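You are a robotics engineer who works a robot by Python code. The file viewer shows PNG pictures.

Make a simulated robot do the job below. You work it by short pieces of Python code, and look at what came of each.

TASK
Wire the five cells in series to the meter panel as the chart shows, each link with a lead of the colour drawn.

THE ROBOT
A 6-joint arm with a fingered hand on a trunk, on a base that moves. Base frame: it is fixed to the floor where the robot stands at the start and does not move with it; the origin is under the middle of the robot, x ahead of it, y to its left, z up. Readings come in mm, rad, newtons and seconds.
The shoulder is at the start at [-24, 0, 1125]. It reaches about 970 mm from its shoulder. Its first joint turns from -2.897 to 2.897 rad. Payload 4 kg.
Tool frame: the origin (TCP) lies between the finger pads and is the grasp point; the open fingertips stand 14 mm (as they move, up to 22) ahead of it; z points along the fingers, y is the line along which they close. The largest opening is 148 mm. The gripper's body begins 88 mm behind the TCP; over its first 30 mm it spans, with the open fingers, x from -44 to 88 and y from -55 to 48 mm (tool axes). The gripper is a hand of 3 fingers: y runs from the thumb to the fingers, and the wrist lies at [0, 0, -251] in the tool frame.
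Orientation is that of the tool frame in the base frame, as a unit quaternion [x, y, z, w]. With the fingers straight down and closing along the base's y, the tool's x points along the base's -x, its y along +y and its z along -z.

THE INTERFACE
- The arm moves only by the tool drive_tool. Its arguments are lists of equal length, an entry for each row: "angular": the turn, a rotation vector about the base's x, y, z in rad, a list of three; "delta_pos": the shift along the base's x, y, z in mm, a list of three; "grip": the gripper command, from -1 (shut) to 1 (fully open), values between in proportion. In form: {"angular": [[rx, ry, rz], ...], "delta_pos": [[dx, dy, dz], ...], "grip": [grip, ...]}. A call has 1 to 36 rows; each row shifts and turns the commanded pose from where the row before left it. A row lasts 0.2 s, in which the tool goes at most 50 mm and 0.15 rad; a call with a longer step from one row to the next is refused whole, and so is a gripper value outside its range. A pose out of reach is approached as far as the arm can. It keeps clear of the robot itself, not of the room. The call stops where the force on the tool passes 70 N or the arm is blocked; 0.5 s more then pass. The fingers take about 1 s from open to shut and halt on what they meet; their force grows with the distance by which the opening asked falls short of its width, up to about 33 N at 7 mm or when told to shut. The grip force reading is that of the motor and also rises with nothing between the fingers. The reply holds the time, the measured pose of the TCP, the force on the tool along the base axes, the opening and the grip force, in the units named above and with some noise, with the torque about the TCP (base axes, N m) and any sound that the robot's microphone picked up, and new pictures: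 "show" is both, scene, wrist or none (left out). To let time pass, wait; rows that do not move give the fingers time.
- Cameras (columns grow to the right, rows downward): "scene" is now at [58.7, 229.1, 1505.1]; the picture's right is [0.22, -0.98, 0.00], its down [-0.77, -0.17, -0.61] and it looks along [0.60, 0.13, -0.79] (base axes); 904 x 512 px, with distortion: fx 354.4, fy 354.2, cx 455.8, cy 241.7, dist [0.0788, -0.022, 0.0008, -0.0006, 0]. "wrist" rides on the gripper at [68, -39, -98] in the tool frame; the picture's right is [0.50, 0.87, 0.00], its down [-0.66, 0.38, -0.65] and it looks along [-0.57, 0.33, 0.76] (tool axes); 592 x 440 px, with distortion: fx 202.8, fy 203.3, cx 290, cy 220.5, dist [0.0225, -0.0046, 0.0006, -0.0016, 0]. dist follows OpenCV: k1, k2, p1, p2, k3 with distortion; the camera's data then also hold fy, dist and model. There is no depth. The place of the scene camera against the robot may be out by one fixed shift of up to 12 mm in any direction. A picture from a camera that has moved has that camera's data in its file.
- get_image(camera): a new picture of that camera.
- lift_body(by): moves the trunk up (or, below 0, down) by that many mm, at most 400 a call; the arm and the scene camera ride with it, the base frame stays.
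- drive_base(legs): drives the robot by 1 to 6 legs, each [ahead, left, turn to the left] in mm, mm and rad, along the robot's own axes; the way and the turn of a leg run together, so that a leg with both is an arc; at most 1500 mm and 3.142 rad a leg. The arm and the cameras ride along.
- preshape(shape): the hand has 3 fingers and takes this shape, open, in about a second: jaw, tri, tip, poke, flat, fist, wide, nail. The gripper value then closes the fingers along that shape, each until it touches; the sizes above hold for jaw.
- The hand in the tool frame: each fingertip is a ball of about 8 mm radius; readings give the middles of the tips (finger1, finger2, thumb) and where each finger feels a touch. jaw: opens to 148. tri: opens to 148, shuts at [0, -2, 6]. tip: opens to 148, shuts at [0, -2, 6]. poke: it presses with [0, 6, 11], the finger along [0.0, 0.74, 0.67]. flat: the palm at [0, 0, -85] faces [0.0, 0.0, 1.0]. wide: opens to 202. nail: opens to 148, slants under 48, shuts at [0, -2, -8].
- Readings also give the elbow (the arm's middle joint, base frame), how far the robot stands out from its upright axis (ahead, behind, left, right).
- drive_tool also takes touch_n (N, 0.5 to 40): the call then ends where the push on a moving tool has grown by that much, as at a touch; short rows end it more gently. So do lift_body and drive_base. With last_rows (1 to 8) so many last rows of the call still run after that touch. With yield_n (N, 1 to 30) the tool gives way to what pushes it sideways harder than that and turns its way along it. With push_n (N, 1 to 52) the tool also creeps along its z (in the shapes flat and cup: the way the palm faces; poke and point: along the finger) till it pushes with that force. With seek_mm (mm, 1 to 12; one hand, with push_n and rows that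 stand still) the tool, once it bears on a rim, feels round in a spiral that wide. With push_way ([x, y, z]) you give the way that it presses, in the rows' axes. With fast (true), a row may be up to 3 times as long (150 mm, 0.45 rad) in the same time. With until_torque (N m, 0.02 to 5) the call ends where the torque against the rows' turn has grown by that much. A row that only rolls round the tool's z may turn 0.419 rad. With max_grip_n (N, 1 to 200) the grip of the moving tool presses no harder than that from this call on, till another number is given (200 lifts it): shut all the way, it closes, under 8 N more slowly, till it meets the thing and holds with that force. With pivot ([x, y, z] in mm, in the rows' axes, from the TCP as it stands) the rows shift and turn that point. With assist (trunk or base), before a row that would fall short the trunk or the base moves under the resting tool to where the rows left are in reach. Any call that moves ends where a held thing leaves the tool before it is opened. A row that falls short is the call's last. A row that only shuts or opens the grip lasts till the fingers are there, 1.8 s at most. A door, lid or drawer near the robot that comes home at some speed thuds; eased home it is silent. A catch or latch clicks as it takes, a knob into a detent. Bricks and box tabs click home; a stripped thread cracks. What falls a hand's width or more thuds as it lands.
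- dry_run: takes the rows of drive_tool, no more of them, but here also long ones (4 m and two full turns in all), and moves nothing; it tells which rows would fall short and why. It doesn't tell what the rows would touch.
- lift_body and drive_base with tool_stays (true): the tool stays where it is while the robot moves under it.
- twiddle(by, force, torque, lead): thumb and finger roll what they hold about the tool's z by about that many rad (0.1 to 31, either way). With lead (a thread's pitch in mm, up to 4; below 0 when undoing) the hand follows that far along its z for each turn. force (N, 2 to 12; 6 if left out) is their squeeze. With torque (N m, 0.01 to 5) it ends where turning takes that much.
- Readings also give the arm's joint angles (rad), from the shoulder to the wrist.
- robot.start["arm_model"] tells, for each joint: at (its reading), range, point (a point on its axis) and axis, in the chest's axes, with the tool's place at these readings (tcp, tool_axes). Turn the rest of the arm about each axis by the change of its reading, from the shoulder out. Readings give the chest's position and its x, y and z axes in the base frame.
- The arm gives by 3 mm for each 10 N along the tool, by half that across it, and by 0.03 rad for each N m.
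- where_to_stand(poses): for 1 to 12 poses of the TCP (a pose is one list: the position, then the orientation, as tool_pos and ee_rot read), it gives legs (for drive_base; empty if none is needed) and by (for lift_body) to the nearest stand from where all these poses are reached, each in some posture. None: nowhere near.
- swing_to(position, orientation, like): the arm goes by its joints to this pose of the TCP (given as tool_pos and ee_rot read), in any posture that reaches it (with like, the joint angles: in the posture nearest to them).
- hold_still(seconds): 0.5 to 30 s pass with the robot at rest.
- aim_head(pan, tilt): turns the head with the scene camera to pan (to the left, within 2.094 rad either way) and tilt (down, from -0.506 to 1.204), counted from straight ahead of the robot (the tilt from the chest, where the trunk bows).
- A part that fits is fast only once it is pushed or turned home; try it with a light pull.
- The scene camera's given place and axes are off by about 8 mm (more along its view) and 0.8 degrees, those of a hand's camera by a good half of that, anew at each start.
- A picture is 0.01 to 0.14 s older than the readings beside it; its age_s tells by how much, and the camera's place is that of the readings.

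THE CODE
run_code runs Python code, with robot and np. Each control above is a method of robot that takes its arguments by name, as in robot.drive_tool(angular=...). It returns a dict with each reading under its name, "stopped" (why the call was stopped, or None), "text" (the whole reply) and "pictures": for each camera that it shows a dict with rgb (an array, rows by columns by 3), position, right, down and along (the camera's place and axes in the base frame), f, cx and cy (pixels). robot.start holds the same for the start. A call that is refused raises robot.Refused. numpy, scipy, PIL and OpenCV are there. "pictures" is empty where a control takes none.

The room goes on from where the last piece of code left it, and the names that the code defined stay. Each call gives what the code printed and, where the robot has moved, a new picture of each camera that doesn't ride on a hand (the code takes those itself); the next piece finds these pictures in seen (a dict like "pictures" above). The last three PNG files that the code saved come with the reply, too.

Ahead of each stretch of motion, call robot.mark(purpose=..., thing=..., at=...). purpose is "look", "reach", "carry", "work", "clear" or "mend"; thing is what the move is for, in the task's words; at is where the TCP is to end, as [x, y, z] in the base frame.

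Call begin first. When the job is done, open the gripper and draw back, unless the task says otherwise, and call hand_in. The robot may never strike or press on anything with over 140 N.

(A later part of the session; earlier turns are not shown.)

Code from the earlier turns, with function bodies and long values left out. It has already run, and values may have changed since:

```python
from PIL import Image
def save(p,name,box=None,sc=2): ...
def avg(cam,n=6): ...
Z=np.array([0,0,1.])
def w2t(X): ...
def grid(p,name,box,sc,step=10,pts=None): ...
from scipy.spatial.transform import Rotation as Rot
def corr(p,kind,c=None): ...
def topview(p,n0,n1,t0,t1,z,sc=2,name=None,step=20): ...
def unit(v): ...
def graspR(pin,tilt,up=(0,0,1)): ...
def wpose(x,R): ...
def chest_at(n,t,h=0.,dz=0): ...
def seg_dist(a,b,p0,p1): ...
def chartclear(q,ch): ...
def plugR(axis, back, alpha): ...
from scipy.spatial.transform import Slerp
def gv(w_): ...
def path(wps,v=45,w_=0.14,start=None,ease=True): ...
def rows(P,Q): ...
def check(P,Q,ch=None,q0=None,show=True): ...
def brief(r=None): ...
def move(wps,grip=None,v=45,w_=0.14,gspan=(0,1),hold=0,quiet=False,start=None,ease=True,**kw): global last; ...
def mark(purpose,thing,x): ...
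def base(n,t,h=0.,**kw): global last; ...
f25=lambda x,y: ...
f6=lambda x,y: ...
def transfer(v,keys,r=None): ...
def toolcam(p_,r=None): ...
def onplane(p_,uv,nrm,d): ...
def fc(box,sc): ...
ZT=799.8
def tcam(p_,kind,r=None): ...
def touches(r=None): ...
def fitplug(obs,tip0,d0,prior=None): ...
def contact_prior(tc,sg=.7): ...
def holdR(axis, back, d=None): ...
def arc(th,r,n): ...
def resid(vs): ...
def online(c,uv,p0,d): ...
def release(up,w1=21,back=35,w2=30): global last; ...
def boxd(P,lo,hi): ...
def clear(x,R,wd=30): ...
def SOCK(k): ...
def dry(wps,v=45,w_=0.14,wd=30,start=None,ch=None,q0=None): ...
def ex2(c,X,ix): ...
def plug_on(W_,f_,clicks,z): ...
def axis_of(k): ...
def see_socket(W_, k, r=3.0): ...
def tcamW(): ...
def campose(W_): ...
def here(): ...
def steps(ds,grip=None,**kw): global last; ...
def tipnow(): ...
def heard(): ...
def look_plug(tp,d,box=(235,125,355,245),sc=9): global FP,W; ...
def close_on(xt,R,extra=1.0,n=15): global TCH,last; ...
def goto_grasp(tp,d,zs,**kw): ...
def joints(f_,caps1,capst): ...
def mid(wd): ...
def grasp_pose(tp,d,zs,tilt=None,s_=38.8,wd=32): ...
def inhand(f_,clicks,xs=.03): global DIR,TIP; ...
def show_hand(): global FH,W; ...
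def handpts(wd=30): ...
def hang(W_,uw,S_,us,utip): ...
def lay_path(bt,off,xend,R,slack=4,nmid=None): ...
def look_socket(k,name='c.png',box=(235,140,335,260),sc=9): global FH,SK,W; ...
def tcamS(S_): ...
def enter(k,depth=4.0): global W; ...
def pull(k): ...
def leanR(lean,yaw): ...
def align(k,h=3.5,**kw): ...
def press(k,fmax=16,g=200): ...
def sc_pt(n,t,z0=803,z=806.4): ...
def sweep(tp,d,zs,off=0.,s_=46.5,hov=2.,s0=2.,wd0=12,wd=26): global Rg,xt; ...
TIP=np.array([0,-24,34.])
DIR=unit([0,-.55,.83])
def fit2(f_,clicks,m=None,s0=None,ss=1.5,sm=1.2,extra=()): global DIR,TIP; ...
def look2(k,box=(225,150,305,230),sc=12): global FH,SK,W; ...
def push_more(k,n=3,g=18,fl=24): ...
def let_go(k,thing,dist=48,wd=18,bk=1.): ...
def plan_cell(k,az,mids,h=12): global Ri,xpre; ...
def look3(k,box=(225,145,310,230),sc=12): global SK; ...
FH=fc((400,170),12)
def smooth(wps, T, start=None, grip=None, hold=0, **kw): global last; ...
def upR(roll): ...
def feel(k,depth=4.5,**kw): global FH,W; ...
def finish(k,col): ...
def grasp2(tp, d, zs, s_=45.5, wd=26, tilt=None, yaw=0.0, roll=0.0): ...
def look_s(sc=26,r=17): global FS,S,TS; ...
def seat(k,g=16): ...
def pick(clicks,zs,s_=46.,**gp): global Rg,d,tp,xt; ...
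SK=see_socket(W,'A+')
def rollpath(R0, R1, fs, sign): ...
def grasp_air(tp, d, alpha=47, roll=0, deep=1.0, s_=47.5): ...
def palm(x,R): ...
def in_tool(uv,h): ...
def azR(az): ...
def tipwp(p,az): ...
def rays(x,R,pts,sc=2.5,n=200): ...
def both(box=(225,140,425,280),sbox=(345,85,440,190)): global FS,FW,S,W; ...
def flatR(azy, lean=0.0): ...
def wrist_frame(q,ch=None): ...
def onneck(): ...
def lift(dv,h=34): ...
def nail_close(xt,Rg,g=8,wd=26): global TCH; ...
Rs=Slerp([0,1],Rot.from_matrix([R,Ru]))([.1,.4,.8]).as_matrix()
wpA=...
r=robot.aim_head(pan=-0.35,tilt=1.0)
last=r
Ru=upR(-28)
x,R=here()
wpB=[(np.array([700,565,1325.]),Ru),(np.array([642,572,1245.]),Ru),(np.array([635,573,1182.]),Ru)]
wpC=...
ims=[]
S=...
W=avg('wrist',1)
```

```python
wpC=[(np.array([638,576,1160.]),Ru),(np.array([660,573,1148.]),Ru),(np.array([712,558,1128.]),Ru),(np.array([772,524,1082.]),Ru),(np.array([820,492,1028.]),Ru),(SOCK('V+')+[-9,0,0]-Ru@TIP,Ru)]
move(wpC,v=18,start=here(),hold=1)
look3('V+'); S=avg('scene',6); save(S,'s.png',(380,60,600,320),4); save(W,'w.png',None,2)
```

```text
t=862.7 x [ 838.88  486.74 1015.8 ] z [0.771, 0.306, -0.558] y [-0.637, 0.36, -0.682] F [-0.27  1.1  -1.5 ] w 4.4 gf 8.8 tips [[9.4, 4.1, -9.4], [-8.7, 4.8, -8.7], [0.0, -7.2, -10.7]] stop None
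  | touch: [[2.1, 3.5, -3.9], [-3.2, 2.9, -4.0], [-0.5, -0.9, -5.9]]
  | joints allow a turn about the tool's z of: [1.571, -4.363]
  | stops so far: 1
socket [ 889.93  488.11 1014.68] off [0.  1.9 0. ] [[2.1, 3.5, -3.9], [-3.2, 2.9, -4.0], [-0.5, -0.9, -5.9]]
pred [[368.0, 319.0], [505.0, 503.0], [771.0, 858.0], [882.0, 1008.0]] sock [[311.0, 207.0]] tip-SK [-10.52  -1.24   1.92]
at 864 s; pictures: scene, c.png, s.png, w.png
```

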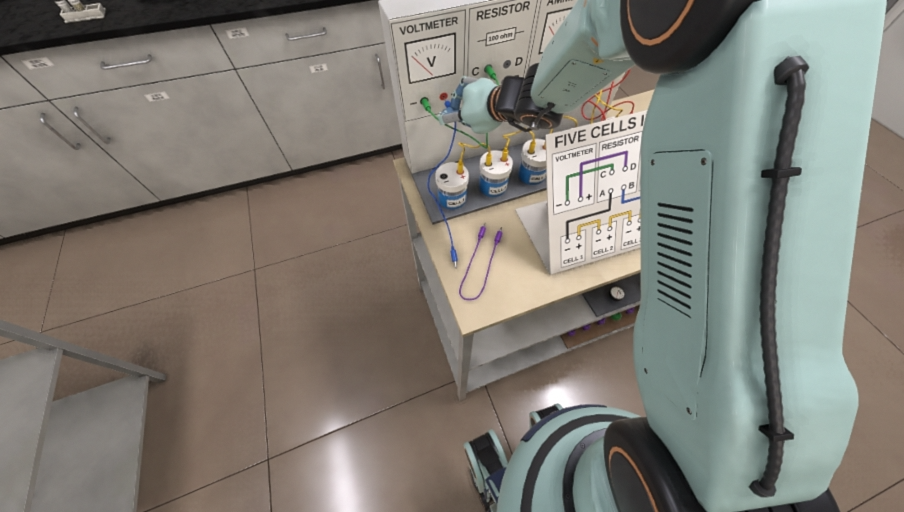

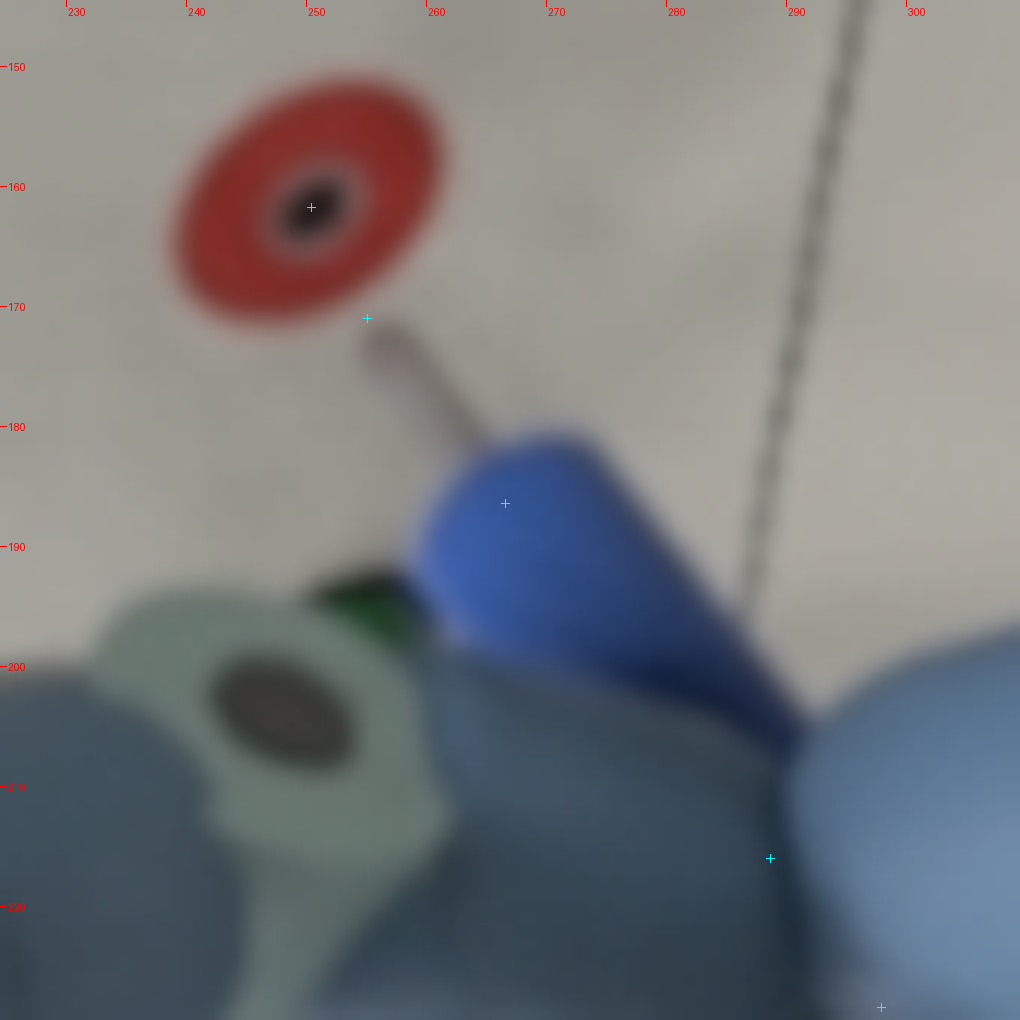

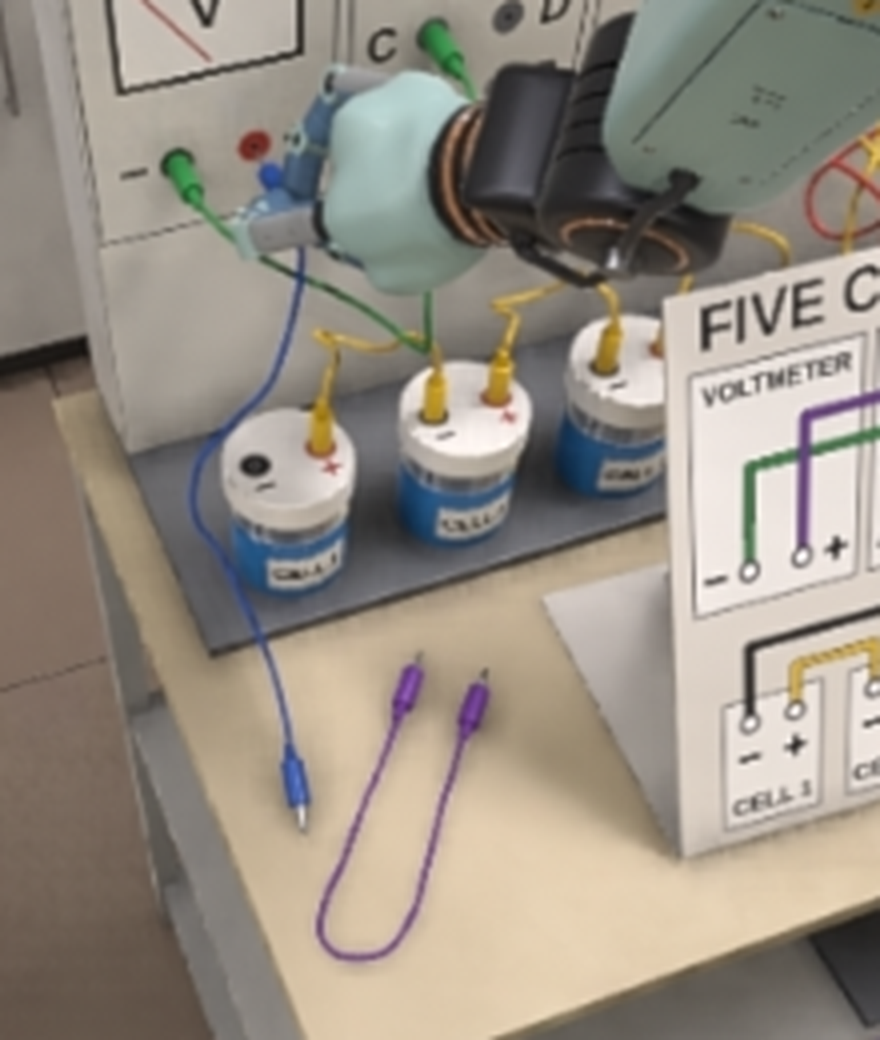

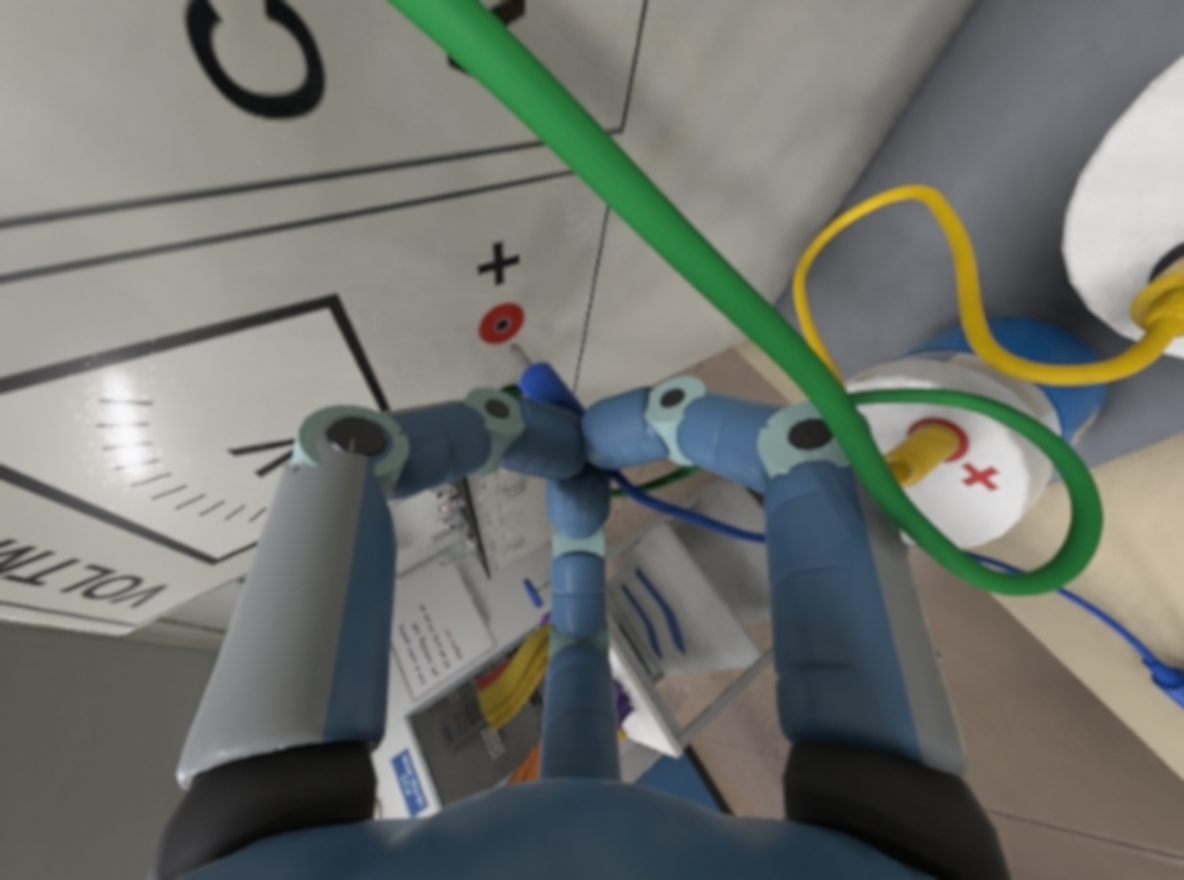

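```python
fit2(FH,{'tip':(376,330),'front':(512,513)},s0=47.5,ss=.8)
mark('work','blue lead',SK+[8,0,0]-here()[1]@TIP); feel('V+',depth=5.5)
```

```text
tip [ -0.8  -26.28  33.18] dir [-0.01, -0.623, 0.782] alpha 38.6 res [ 0.1  0.1 -0.1 -0.2  0.  -0.   0.1  0.  -0.1] sd [0.7  0.37 1.06]
s 47.4
lat [ 0.    0.12 -1.36] h 10.5
tip-socket [ 5.65 -0.14 -1.78] F [-0.57 -0.94  0.5 ] touch [[3.2, 3.9, -4.2], [-2.7, 3.7, -4.2], [-0.4, -1.0, -5.6]]
at 871 s; pictures: scene, c.png
```

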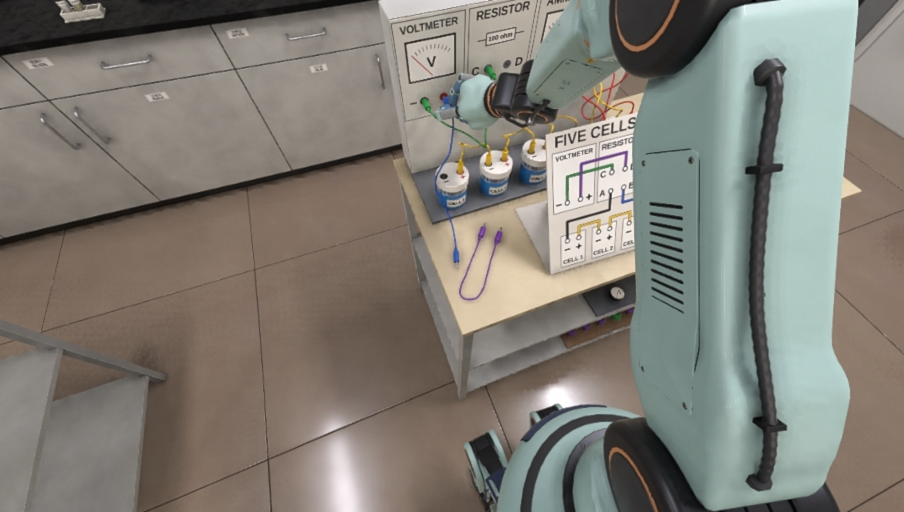

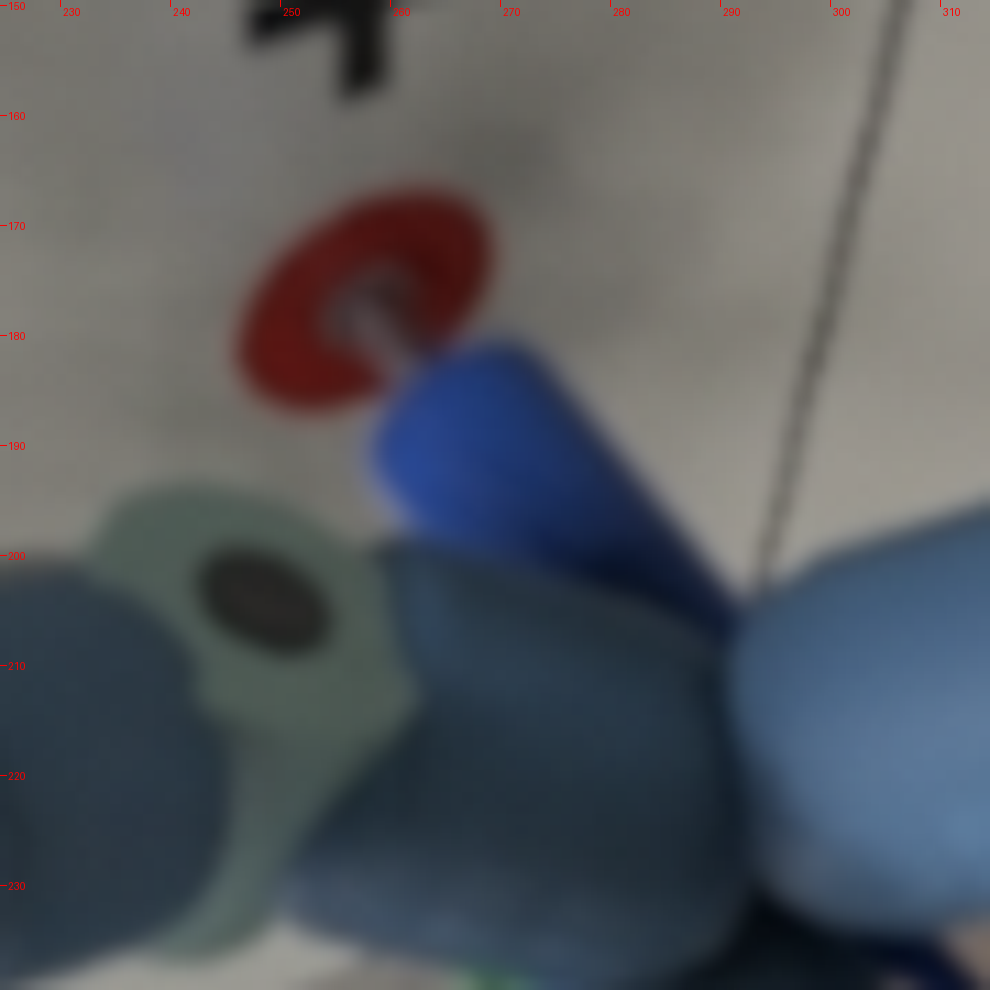

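```python
def mf(): 
    for ln in last['text'].split('\n'):
        if ln.startswith('mean force'): return w2t(eval(ln.split(':')[1]))
    return w2t(last['force'])
for i in range(3):
    steps([[1.6,0,0],0*Z,0*Z,0*Z],max_grip_n=12); dep=np.mean([(tipnow()-SK)[0] for j in range(3)]); print('depth %.1f'%dep,mf(),heard(),touches())
    if dep>8.5 or mf()[0]<-7: break
W=avg('wrist',3); grid(W,'c.png',(225,150,315,240),11,10)
```

```text
depth 5.5 [-2.99  0.28 -0.14] [] [[2.9, 2.8, -3.6], [-3.1, 2.4, -4.2], [0.4, 0.1, -4.8]]
depth 8.6 [-2.86 -0.24 -0.18] [] [[3.1, 2.6, -2.6], [-3.1, 3.0, -4.5], [-0.3, -0.3, -4.6]]
at 873 s; pictures: scene, c.png
```

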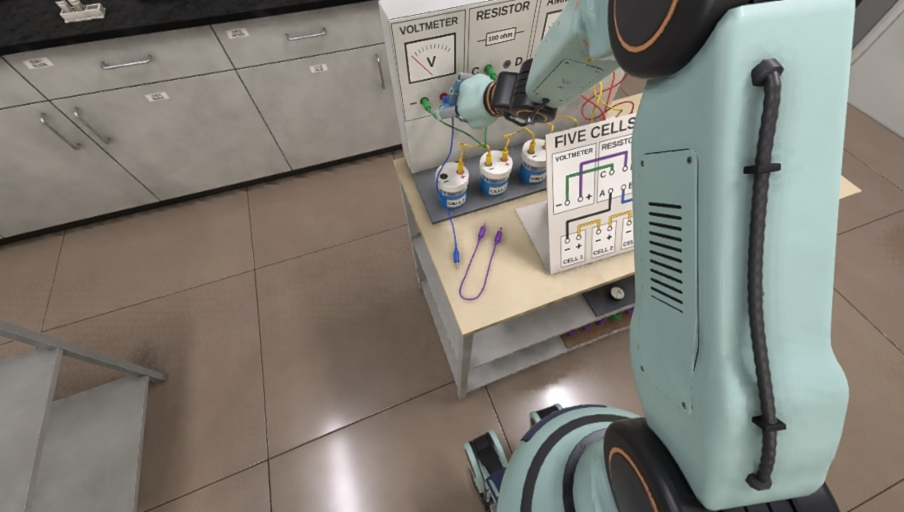

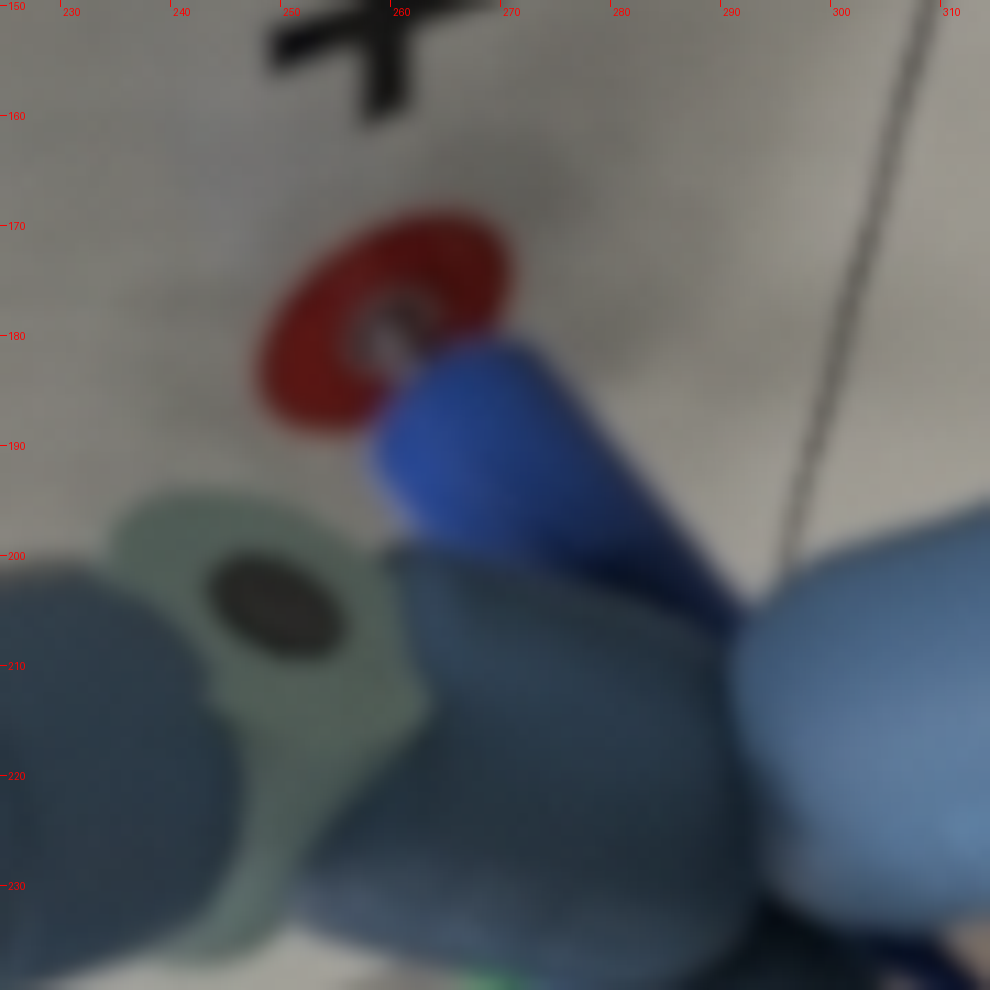

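```python
steps([[1.8,0,0],0*Z,0*Z,0*Z]); dep=np.mean([(tipnow()-SK)[0] for j in range(3)]); print('depth %.1f'%dep,mf(),heard(),touches())
W=avg('wrist',3); s1=see_socket(W,'V+'); x1,R1=campose(W); print('img depth',(x1+R1@TIP-s1))
steps([[-2.2,0,0],0*Z,0*Z,0*Z]); dep=np.mean([(tipnow()-SK)[0] for j in range(3)]); print('depth %.1f'%dep,mf(),heard(),touches())
W=avg('wrist',3); grid(W,'c.png',(225,150,315,240),11,10)
```

```text
depth 9.1 [-3.33 -0.04 -0.19] [] [[2.8, 3.2, -2.1], [-3.4, 4.7, -4.4], [-0.6, -1.3, -5.2]]
img depth [ 9.11  0.85 -0.86]
depth 7.5 [ 1.57 -0.76  0.99] [] [[3.4, 2.8, -4.6], [-3.1, 3.0, -3.6], [0.2, -1.0, -5.3]]
at 875 s; pictures: scene, c.png
```

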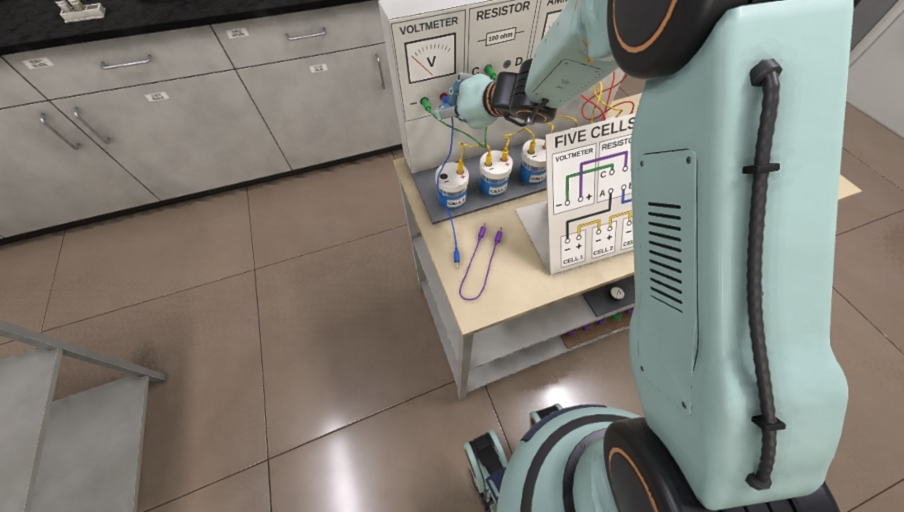

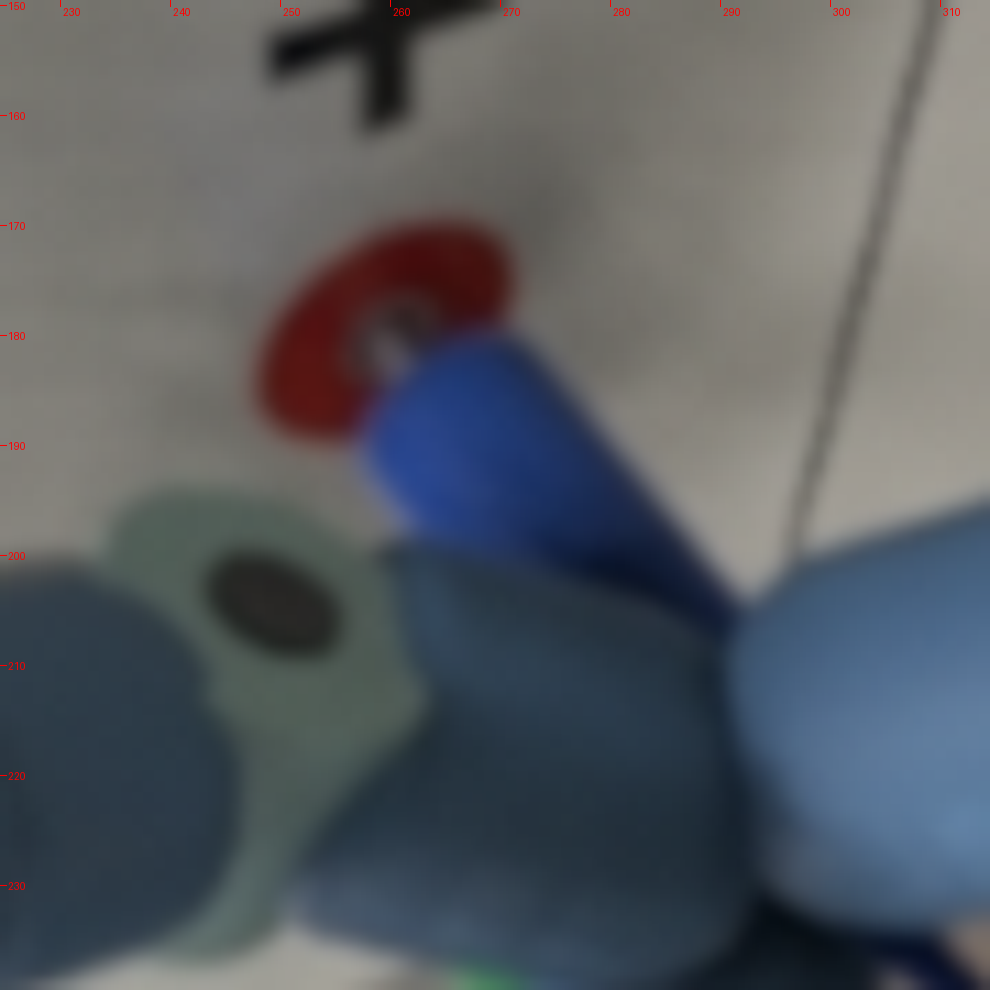

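```python
pp=[here() for i in range(6)]; XP=np.mean([a[0] for a in pp],0)+[.8,0,0]; RP=pp[-1][1]; TIPP,DIRP=TIP.copy(),DIR.copy(); WP=avg('wrist',5); SKP=see_socket(WP,'V+'); print(XP,SKP)
S=avg('scene',10); topview(corr(S,'s'),520,760,460,630,806,4.5,'t.png')
```

```text
[ 855.86  486.01 1013.33] [ 889.93  487.61 1014.28]
at 875 s; pictures: t.png
```

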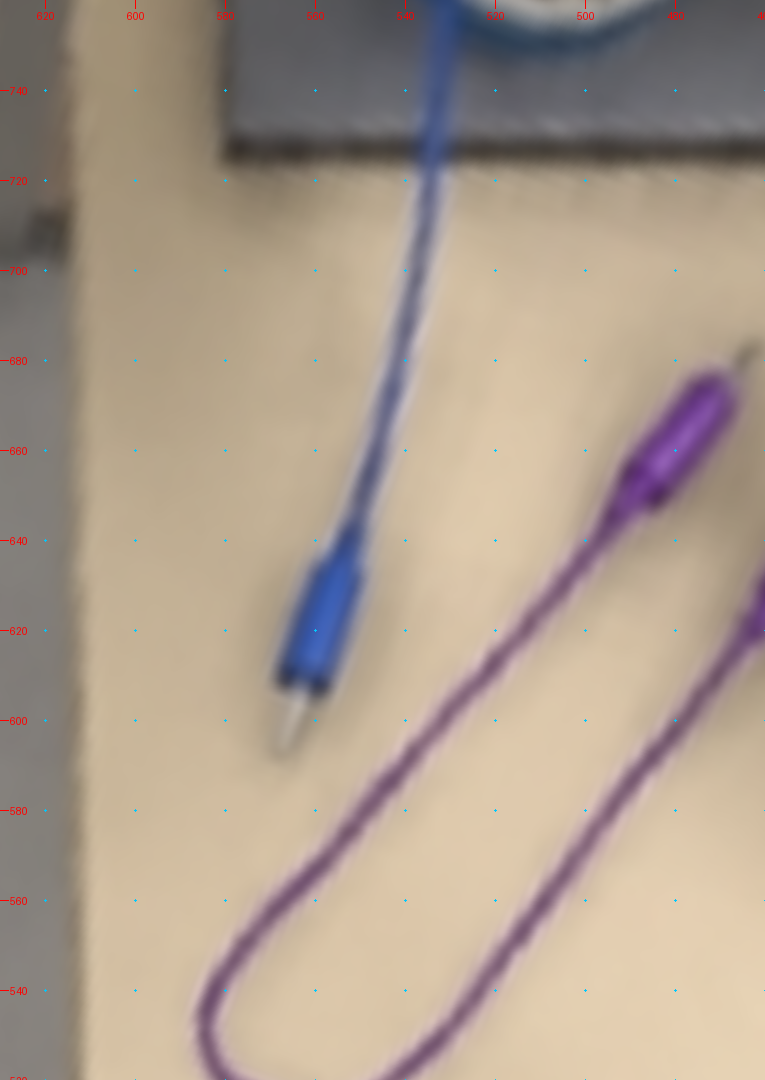

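```python
tp=np.array([592,568,806.2]); d=unit(np.array([-.95,.315,0])); xt,Rg=grasp2(tp,d,ZT,s_=46,tilt=31); x,R=here(); print(xt,clear(xt,Rg,26))
dv=unit(np.array([-1.,0,0])-R[:,2]); Rs=rollpath(R,Rg,[.15,.5,.88],-1)
wpa=[(np.array([745,490,1040.]),Rs[0]),(np.array([660,530,975.]),Rs[1]),(np.array([615,558,880.]),Rs[2]),(xt+[-4,1,32],Rg),(xt+[0,0,11],Rg)]
o=dry([(x+dv*18,R),(x+dv*46,R)]+wpa+[(xt,Rg)],v=35,wd=26); print(np.round(o[::3,[0,1,2,3,4,5,6,7,8,9]],2))
```

```text
[622.96 557.73 806.42] {'panel': (98, 20), 'chart': (119, 20), 'table': (0, 0), 'lids': (18, 18), 'plugs': (34, 19)}
roll -162 tilt 81
rows 26 ikerr 0.0 maxdq 0.15 chart fore/hand 95 74 q min [-0.01, 0.28, 1.44, 0.17, 0.53, 0.2] max [0.26, 0.94, 2.02, 1.97, 1.18, 1.39] end [-0.01, 0.94, 1.44, 0.17, 1.16, 0.2]
{'panel': (11, 11, 0), 'chart': (34, 4, 4), 'table': (0, 0, 26), 'lids': (18, 18, 26), 'plugs': (15, 6, 0)}
every row is in reach
[[  0.     0.01  95.    83.     0.21   0.55   1.78   1.96   0.54   1.39]
 [  0.     0.15 138.    77.     0.26   0.39   1.97   1.82   0.57   1.34]
 [  0.     0.15 180.    88.     0.26   0.28   2.02   1.37   0.55   1.39]
 [  0.     0.1  181.    92.     0.25   0.28   2.     1.03   0.63   1.31]
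 [  0.     0.1  171.   104.     0.18   0.32   1.98   0.74   0.65   1.23]
 [  0.     0.1  151.   109.     0.14   0.4    1.92   0.56   0.75   1.02]
 [  0.     0.08 128.   109.     0.1    0.51   1.83   0.44   0.89   0.77]
 [  0.     0.07 128.   122.     0.03   0.64   1.72   0.28   1.     0.55]
 [  0.     0.1  140.   145.    -0.     0.83   1.52   0.19   1.16   0.26]]
at 875 s; pictures: scene
```

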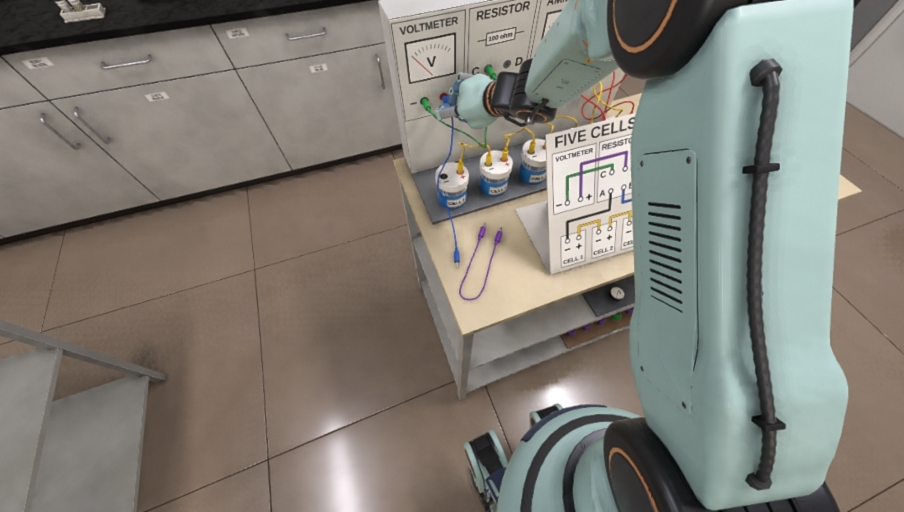

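```python
w0=let_go('V+','blue lead',46,wd=22,bk=1)
move(w0,v=16,quiet=True); print(touches(),last['stopped'],w2t(last['force']))
W2=avg('wrist',2); save(W2,'w.png',(170,90,400,290),5)
assert not any(touches())
mark('reach','blue lead',xt); wpa[0]=(np.array([750,505,1050.]),Rs[0])
move(wpa,grip=gv(26),v=35,hold=1)
look_plug(tp,d,(225,125,345,245))
```

```text
[None, None, None] None [-0.05 -0.67  0.4 ]
t=883.6 x [622.46 556.78 818.9 ] z [-0.492, 0.16, -0.856] y [0.815, -0.261, -0.517] F [ 0.63 -0.5  -0.5 ] w 24.3 gf 0.1 tips [[18.9, 10.9, -8.3], [-17.6, 10.5, -8.5], [0.0, -20.8, -6.8]] stop None
  | joints allow a turn about the tool's z of: [2.793, -3.142]
  | stops so far: 1
pred {'tip': [348.0, 457.0], 'front': [501.0, 593.0], 'back': [770.0, 834.0], 'rel': [875.0, 927.0]}
at 884 s; pictures: scene, w.png, c.png
```

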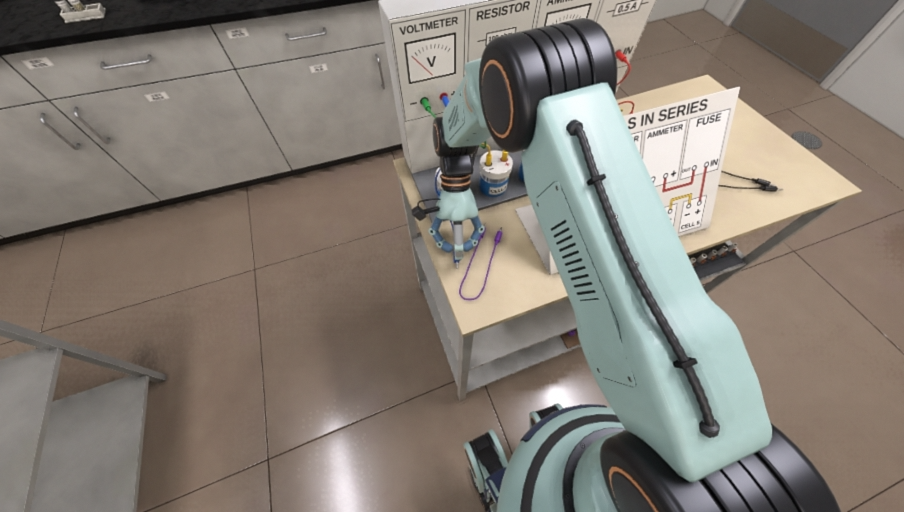

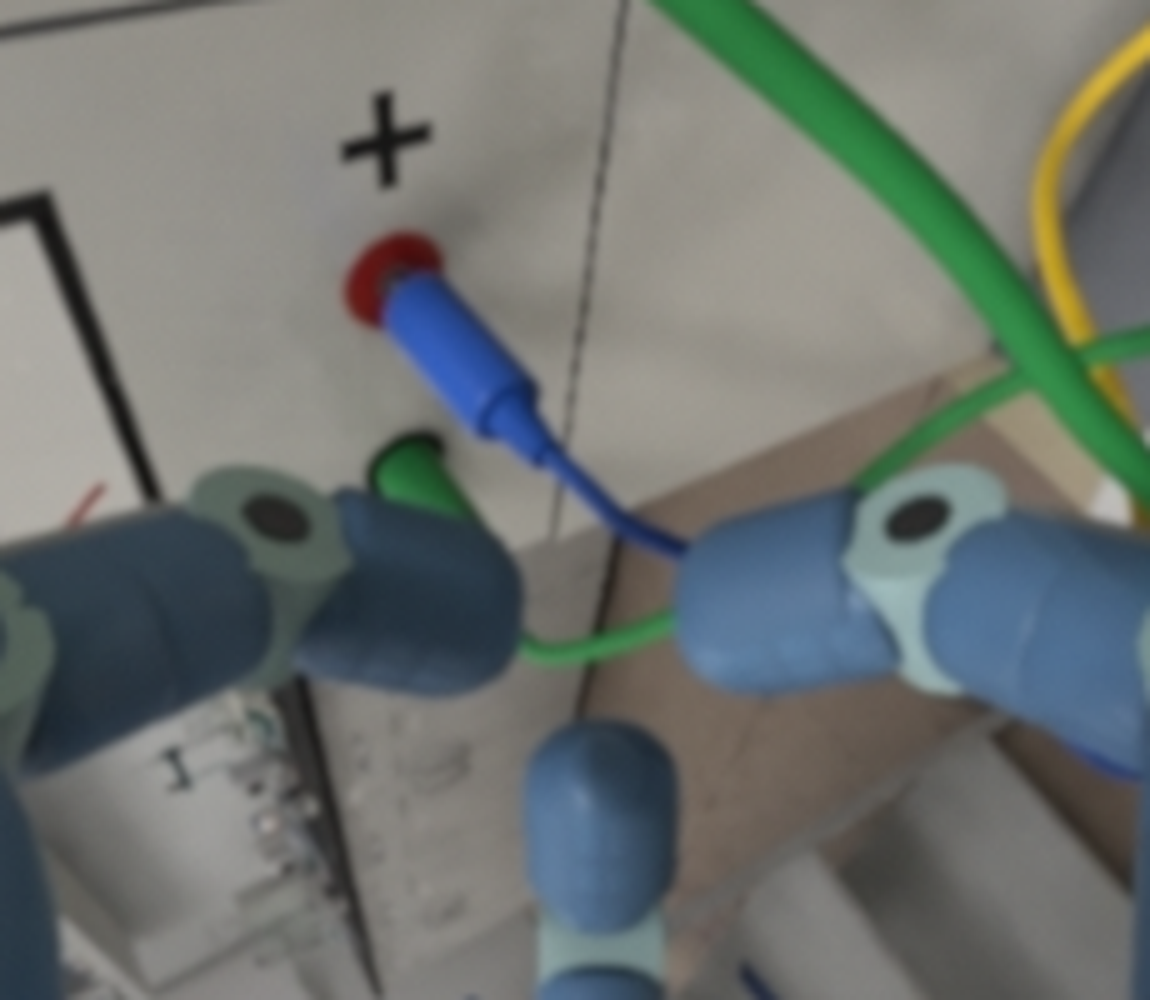

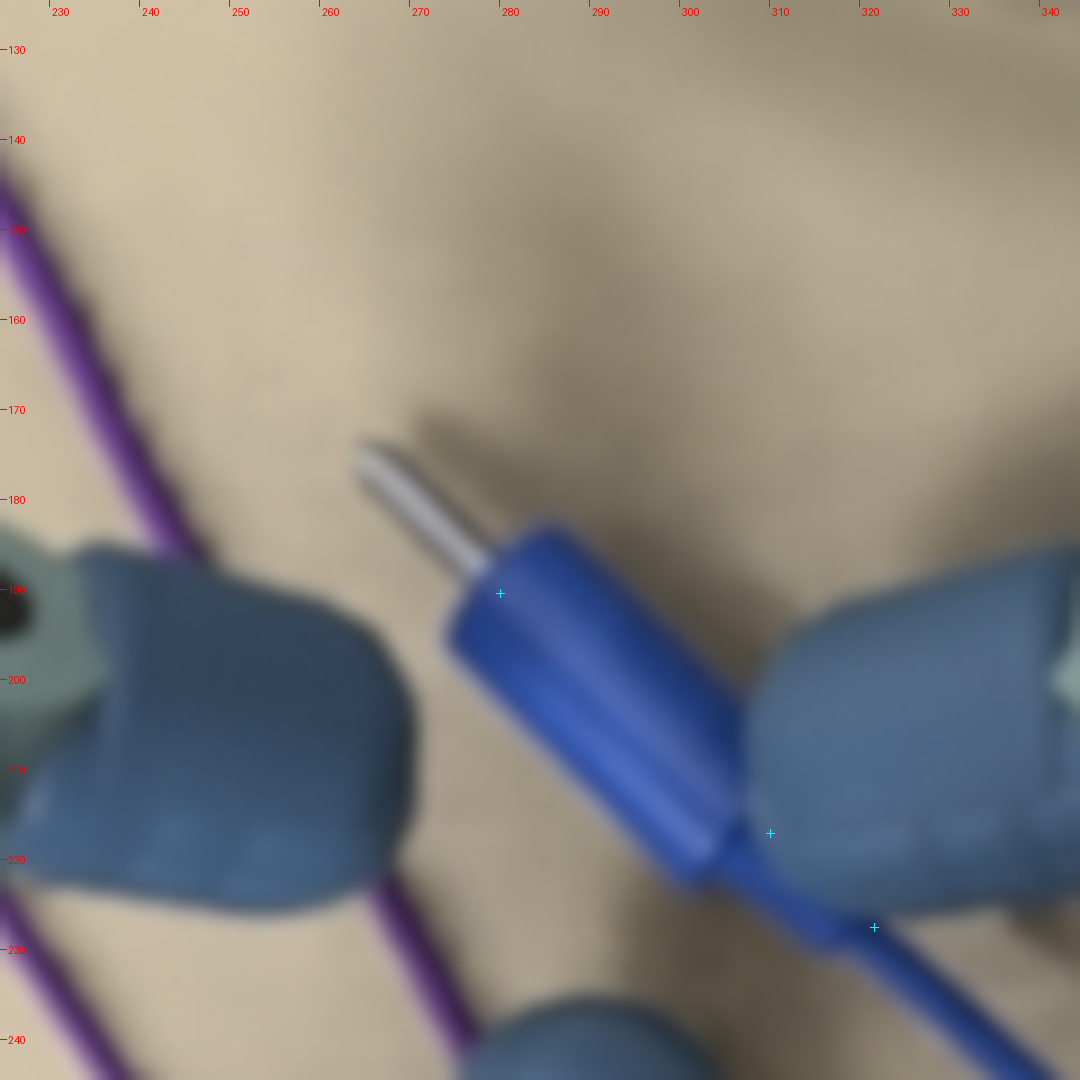

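```python
pick({'tip':(360,450),'front':(502,585),'back':(742,825),'rel':(850,925)},ZT,tilt=31)
if onneck():
    mark('carry','blue lead',here()[0]+[6,-2,34]); lift((6,-2))
else: show_hand()
```

```text
plug tip [591.71 569.43 806.2 ] dir [-0.93  0.36 -0.  ] scale 0.96
[ -0.1    2.16 -11.79] turn 3.5
down [0.86 0.35 1.1 ] [-0.57  0.23  0.2 ] [[17.6, 15.8, -0.3], [-18.6, 15.5, -1.2], None]
closed [[10.6, 5.8, -10.7], [-11.1, 7.1, -11.1], [-0.7, -14.6, -10.0]] [[30.1, 22.5, -7.4], [-6.8, 3.2, -4.3], [0.2, -9.9, -2.9]] 5.2 [-0.19  0.46  5.9 ]
more 10 [[10.9, 5.2, -9.4], [-10.1, 6.8, -9.6], [0.0, -14.2, -10.7]] [[5.7, 4.0, -2.6], [-6.8, 3.8, -3.6], [0.2, -9.1, -2.5]] 4.7 [-0.19 -0.12  6.3 ]
t=890.3 x [633.79 551.55 839.6 ] z [-0.476, 0.18, -0.861] y [0.8, -0.318, -0.509] F [-0.2   0.24  0.3 ] w 4.7 gf 9.0 tips [[8.9, 4.2, -8.5], [-9.1, 3.8, -9.1], [-0.9, -7.1, -9.5]] stop None
  | touch: [[3.6, 3.4, -3.5], [-3.3, 4.3, -4.6], [0.7, -1.9, -5.1]]
  | joints allow a turn about the tool's z of: [2.618, -3.142]
  | stops so far: 1
at 890 s; pictures: scene, c.png
```

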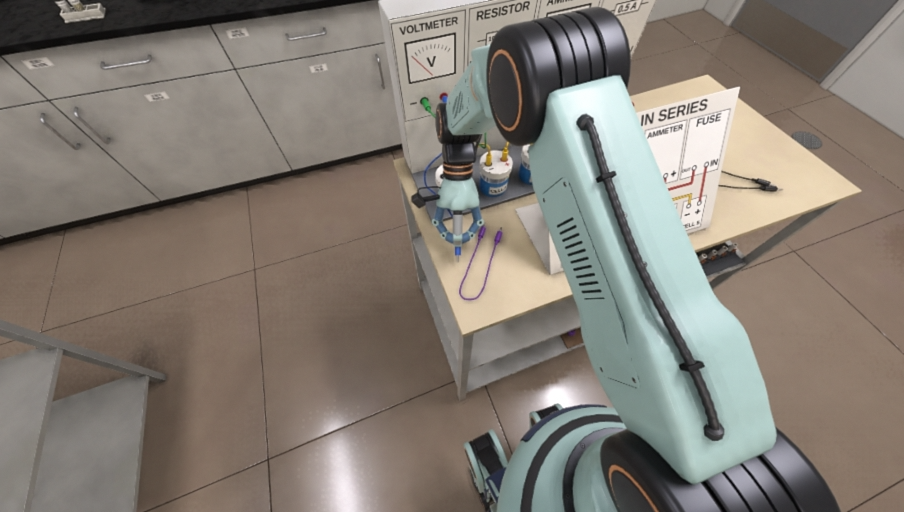

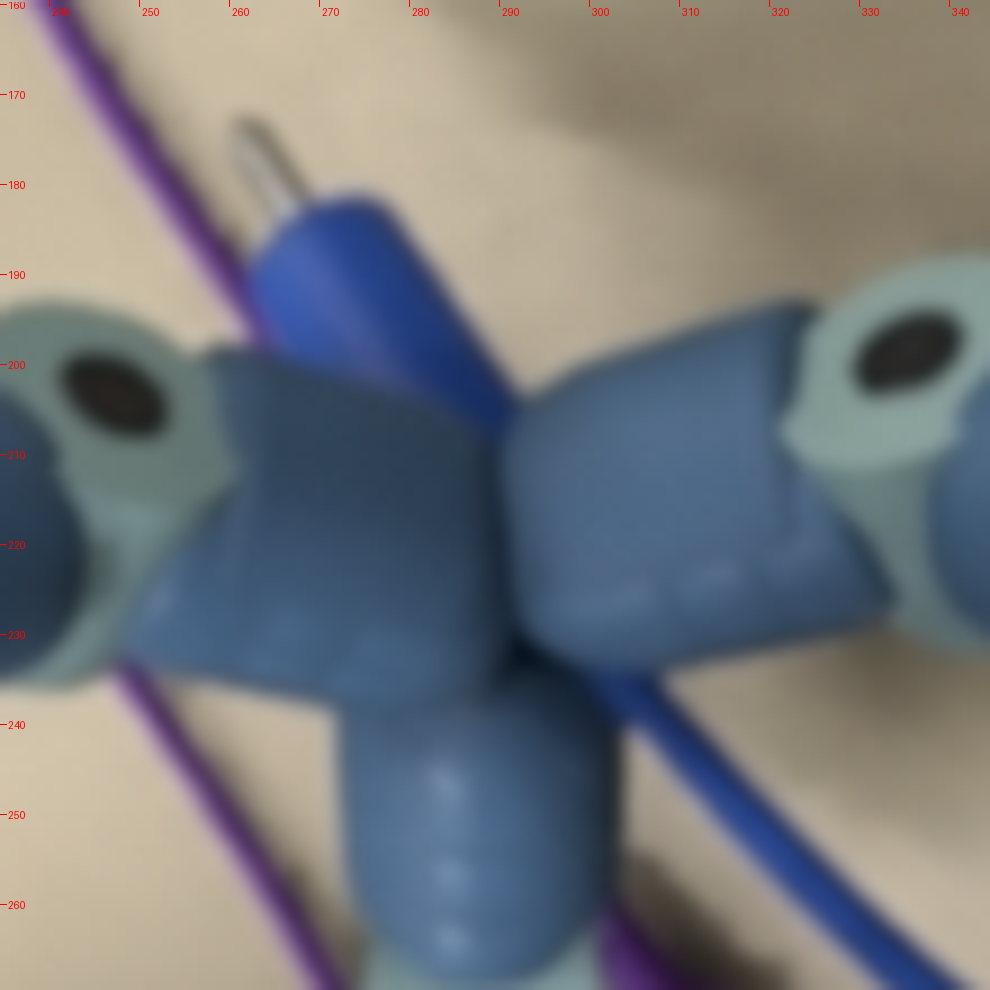

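```python
fit2(FH,{'tip':(243,120),'front':(320,248)},s0=47.5,ss=.8)
DIR0,TIP0=DIR.copy(),TIP.copy(); x,R=here(); Ru=upR(-25); Rs=rollpath(R,Ru,[.1,.35,.6,.85],1)
wp=[(np.array([606,550,935.]),Rs[0]),(np.array([600,540,1050.]),Rs[1]),(np.array([635,505,1150.]),Rs[2]),(np.array([715,420,1175.]),Rs[3]),(np.array([785,355,1105.]),Ru),(SOCK('B')+[-28,-2,12]-Ru@TIP,Ru),(SOCK('B')+[-10,0,0]-Ru@TIP,Ru)]
o=dry(wp,v=30,wd=6); print(np.round(o[::3,[0,1,2,3,4,5,6,7,8,9]],2))
```

```text
tip [ -0.83 -22.44  35.86] dir [-0.017, -0.539, 0.842] alpha 32.6 res [-0.4 -0.1  0.8  0.3 -0.  -0.1 -0.4 -0.3  0.4] sd [0.66 0.39 1.  ]
s 47.8
roll 162 tilt 86
rows 30 ikerr 0.0 maxdq 0.15 chart fore/hand 86 48 q min [0.01, -0.06, 1.42, 0.18, 0.68, 0.24] max [0.5, 0.88, 2.01, 1.92, 1.22, 1.7] end [0.46, 0.61, 1.75, 1.92, 0.71, 1.3]
{'panel': (41, 11, 30), 'chart': (11, 19, 30), 'table': (36, 0, 0), 'lids': (21, 17, 0), 'plugs': (40, 6, 30)}
every row is in reach
[[  0.     0.   136.   148.     0.01   0.88   1.42   0.18   1.22   0.24]
 [  0.     0.1  140.   126.     0.03   0.65   1.65   0.22   1.14   0.4 ]
 [  0.     0.09 180.   136.     0.07   0.41   1.82   0.3    1.06   0.68]
 [  0.     0.11 238.   155.     0.1    0.2    1.94   0.36   0.95   1.  ]
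 [  0.     0.08 293.   179.     0.16   0.04   2.     0.46   0.91   1.27]
 [  0.     0.09 334.   199.     0.23  -0.05   2.     0.56   0.85   1.54]
 [  0.     0.1  332.   191.     0.34  -0.04   2.     0.8    0.77   1.64]
 [  0.     0.1  312.   176.     0.43   0.03   1.97   1.09   0.7    1.7 ]
 [  0.     0.14 243.   133.     0.49   0.22   1.93   1.51   0.69   1.57]
 [  0.     0.07 152.    77.     0.5    0.44   1.87   1.84   0.72   1.38]
 [  0.     0.03  86.    49.     0.46   0.61   1.75   1.92   0.71   1.3 ]]
at 890 s; pictures: scene
```

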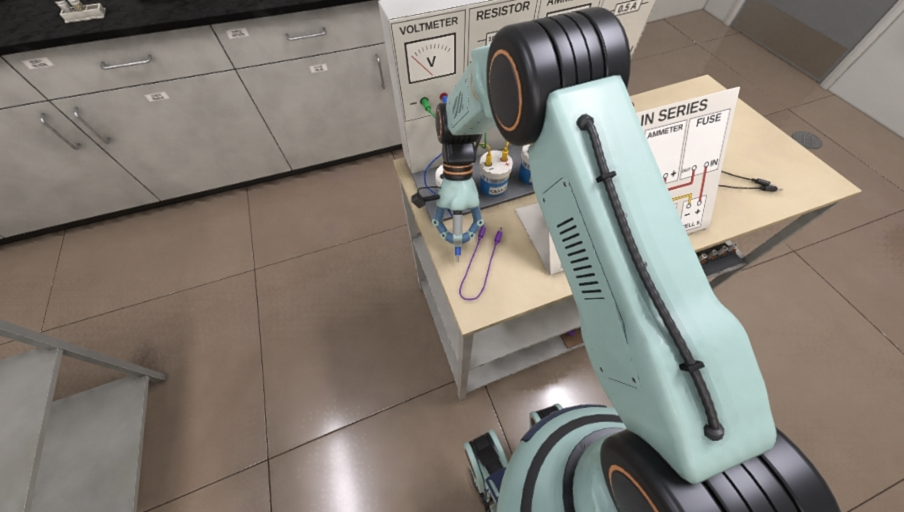

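```python
Ru=holdR((1,0,0),(0,np.sin(np.radians(-10)),np.cos(np.radians(-10))),d=(0,-.6,.8)); Rs=rollpath(R,Ru,[.1,.35,.6,.85],1)
wp=[(np.array([606,550,935.]),Rs[0]),(np.array([600,540,1050.]),Rs[1]),(np.array([635,505,1150.]),Rs[2]),(np.array([715,420,1170.]),Rs[3]),(np.array([795,350,1075.]),Ru)]
o=dry(wp,v=30,wd=6)
mark('carry','blue lead',SOCK('B')-[9,0,0]-Ru@TIP); move(wp,v=26,w_=.12,start=(x,R),hold=1); show_hand(); S=avg('scene',4); save(S,'s.png',(380,20,620,280),4); save(W,'w.png',None,2)
```

```text
roll 155 tilt 82
rows 26 ikerr 0.0 maxdq 0.20 chart fore/hand 136 91 q min [0.01, -0.06, 1.42, 0.18, 0.48, 0.24] max [0.43, 0.88, 1.97, 1.76, 1.22, 1.83] end [0.43, 0.36, 1.89, 1.76, 0.49, 1.25]
{'panel': (80, 11, 26), 'chart': (50, 17, 26), 'table': (36, 0, 0), 'lids': (21, 17, 0), 'plugs': (41, 18, 0)}
every row is in reach
t=896.9 x [ 795.43  348.21 1072.8 ] z [0.802, 0.108, -0.588] y [-0.598, 0.134, -0.791] F [-0.14 -0.03  0.1 ] w 2.5 gf 8.9 tips [[8.0, 2.2, -8.4], [-9.1, 3.8, -9.1], [0.0, -5.7, -10.2]] stop None
  | touch: [[2.9, 1.2, -4.4], [-3.3, 3.3, -3.1], [2.0, -0.8, -3.9]]
  | joints allow a turn about the tool's z of: [1.745, -4.189]
  | stops so far: 1
at 897 s; pictures: scene, c.png, s.png, w.png
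```

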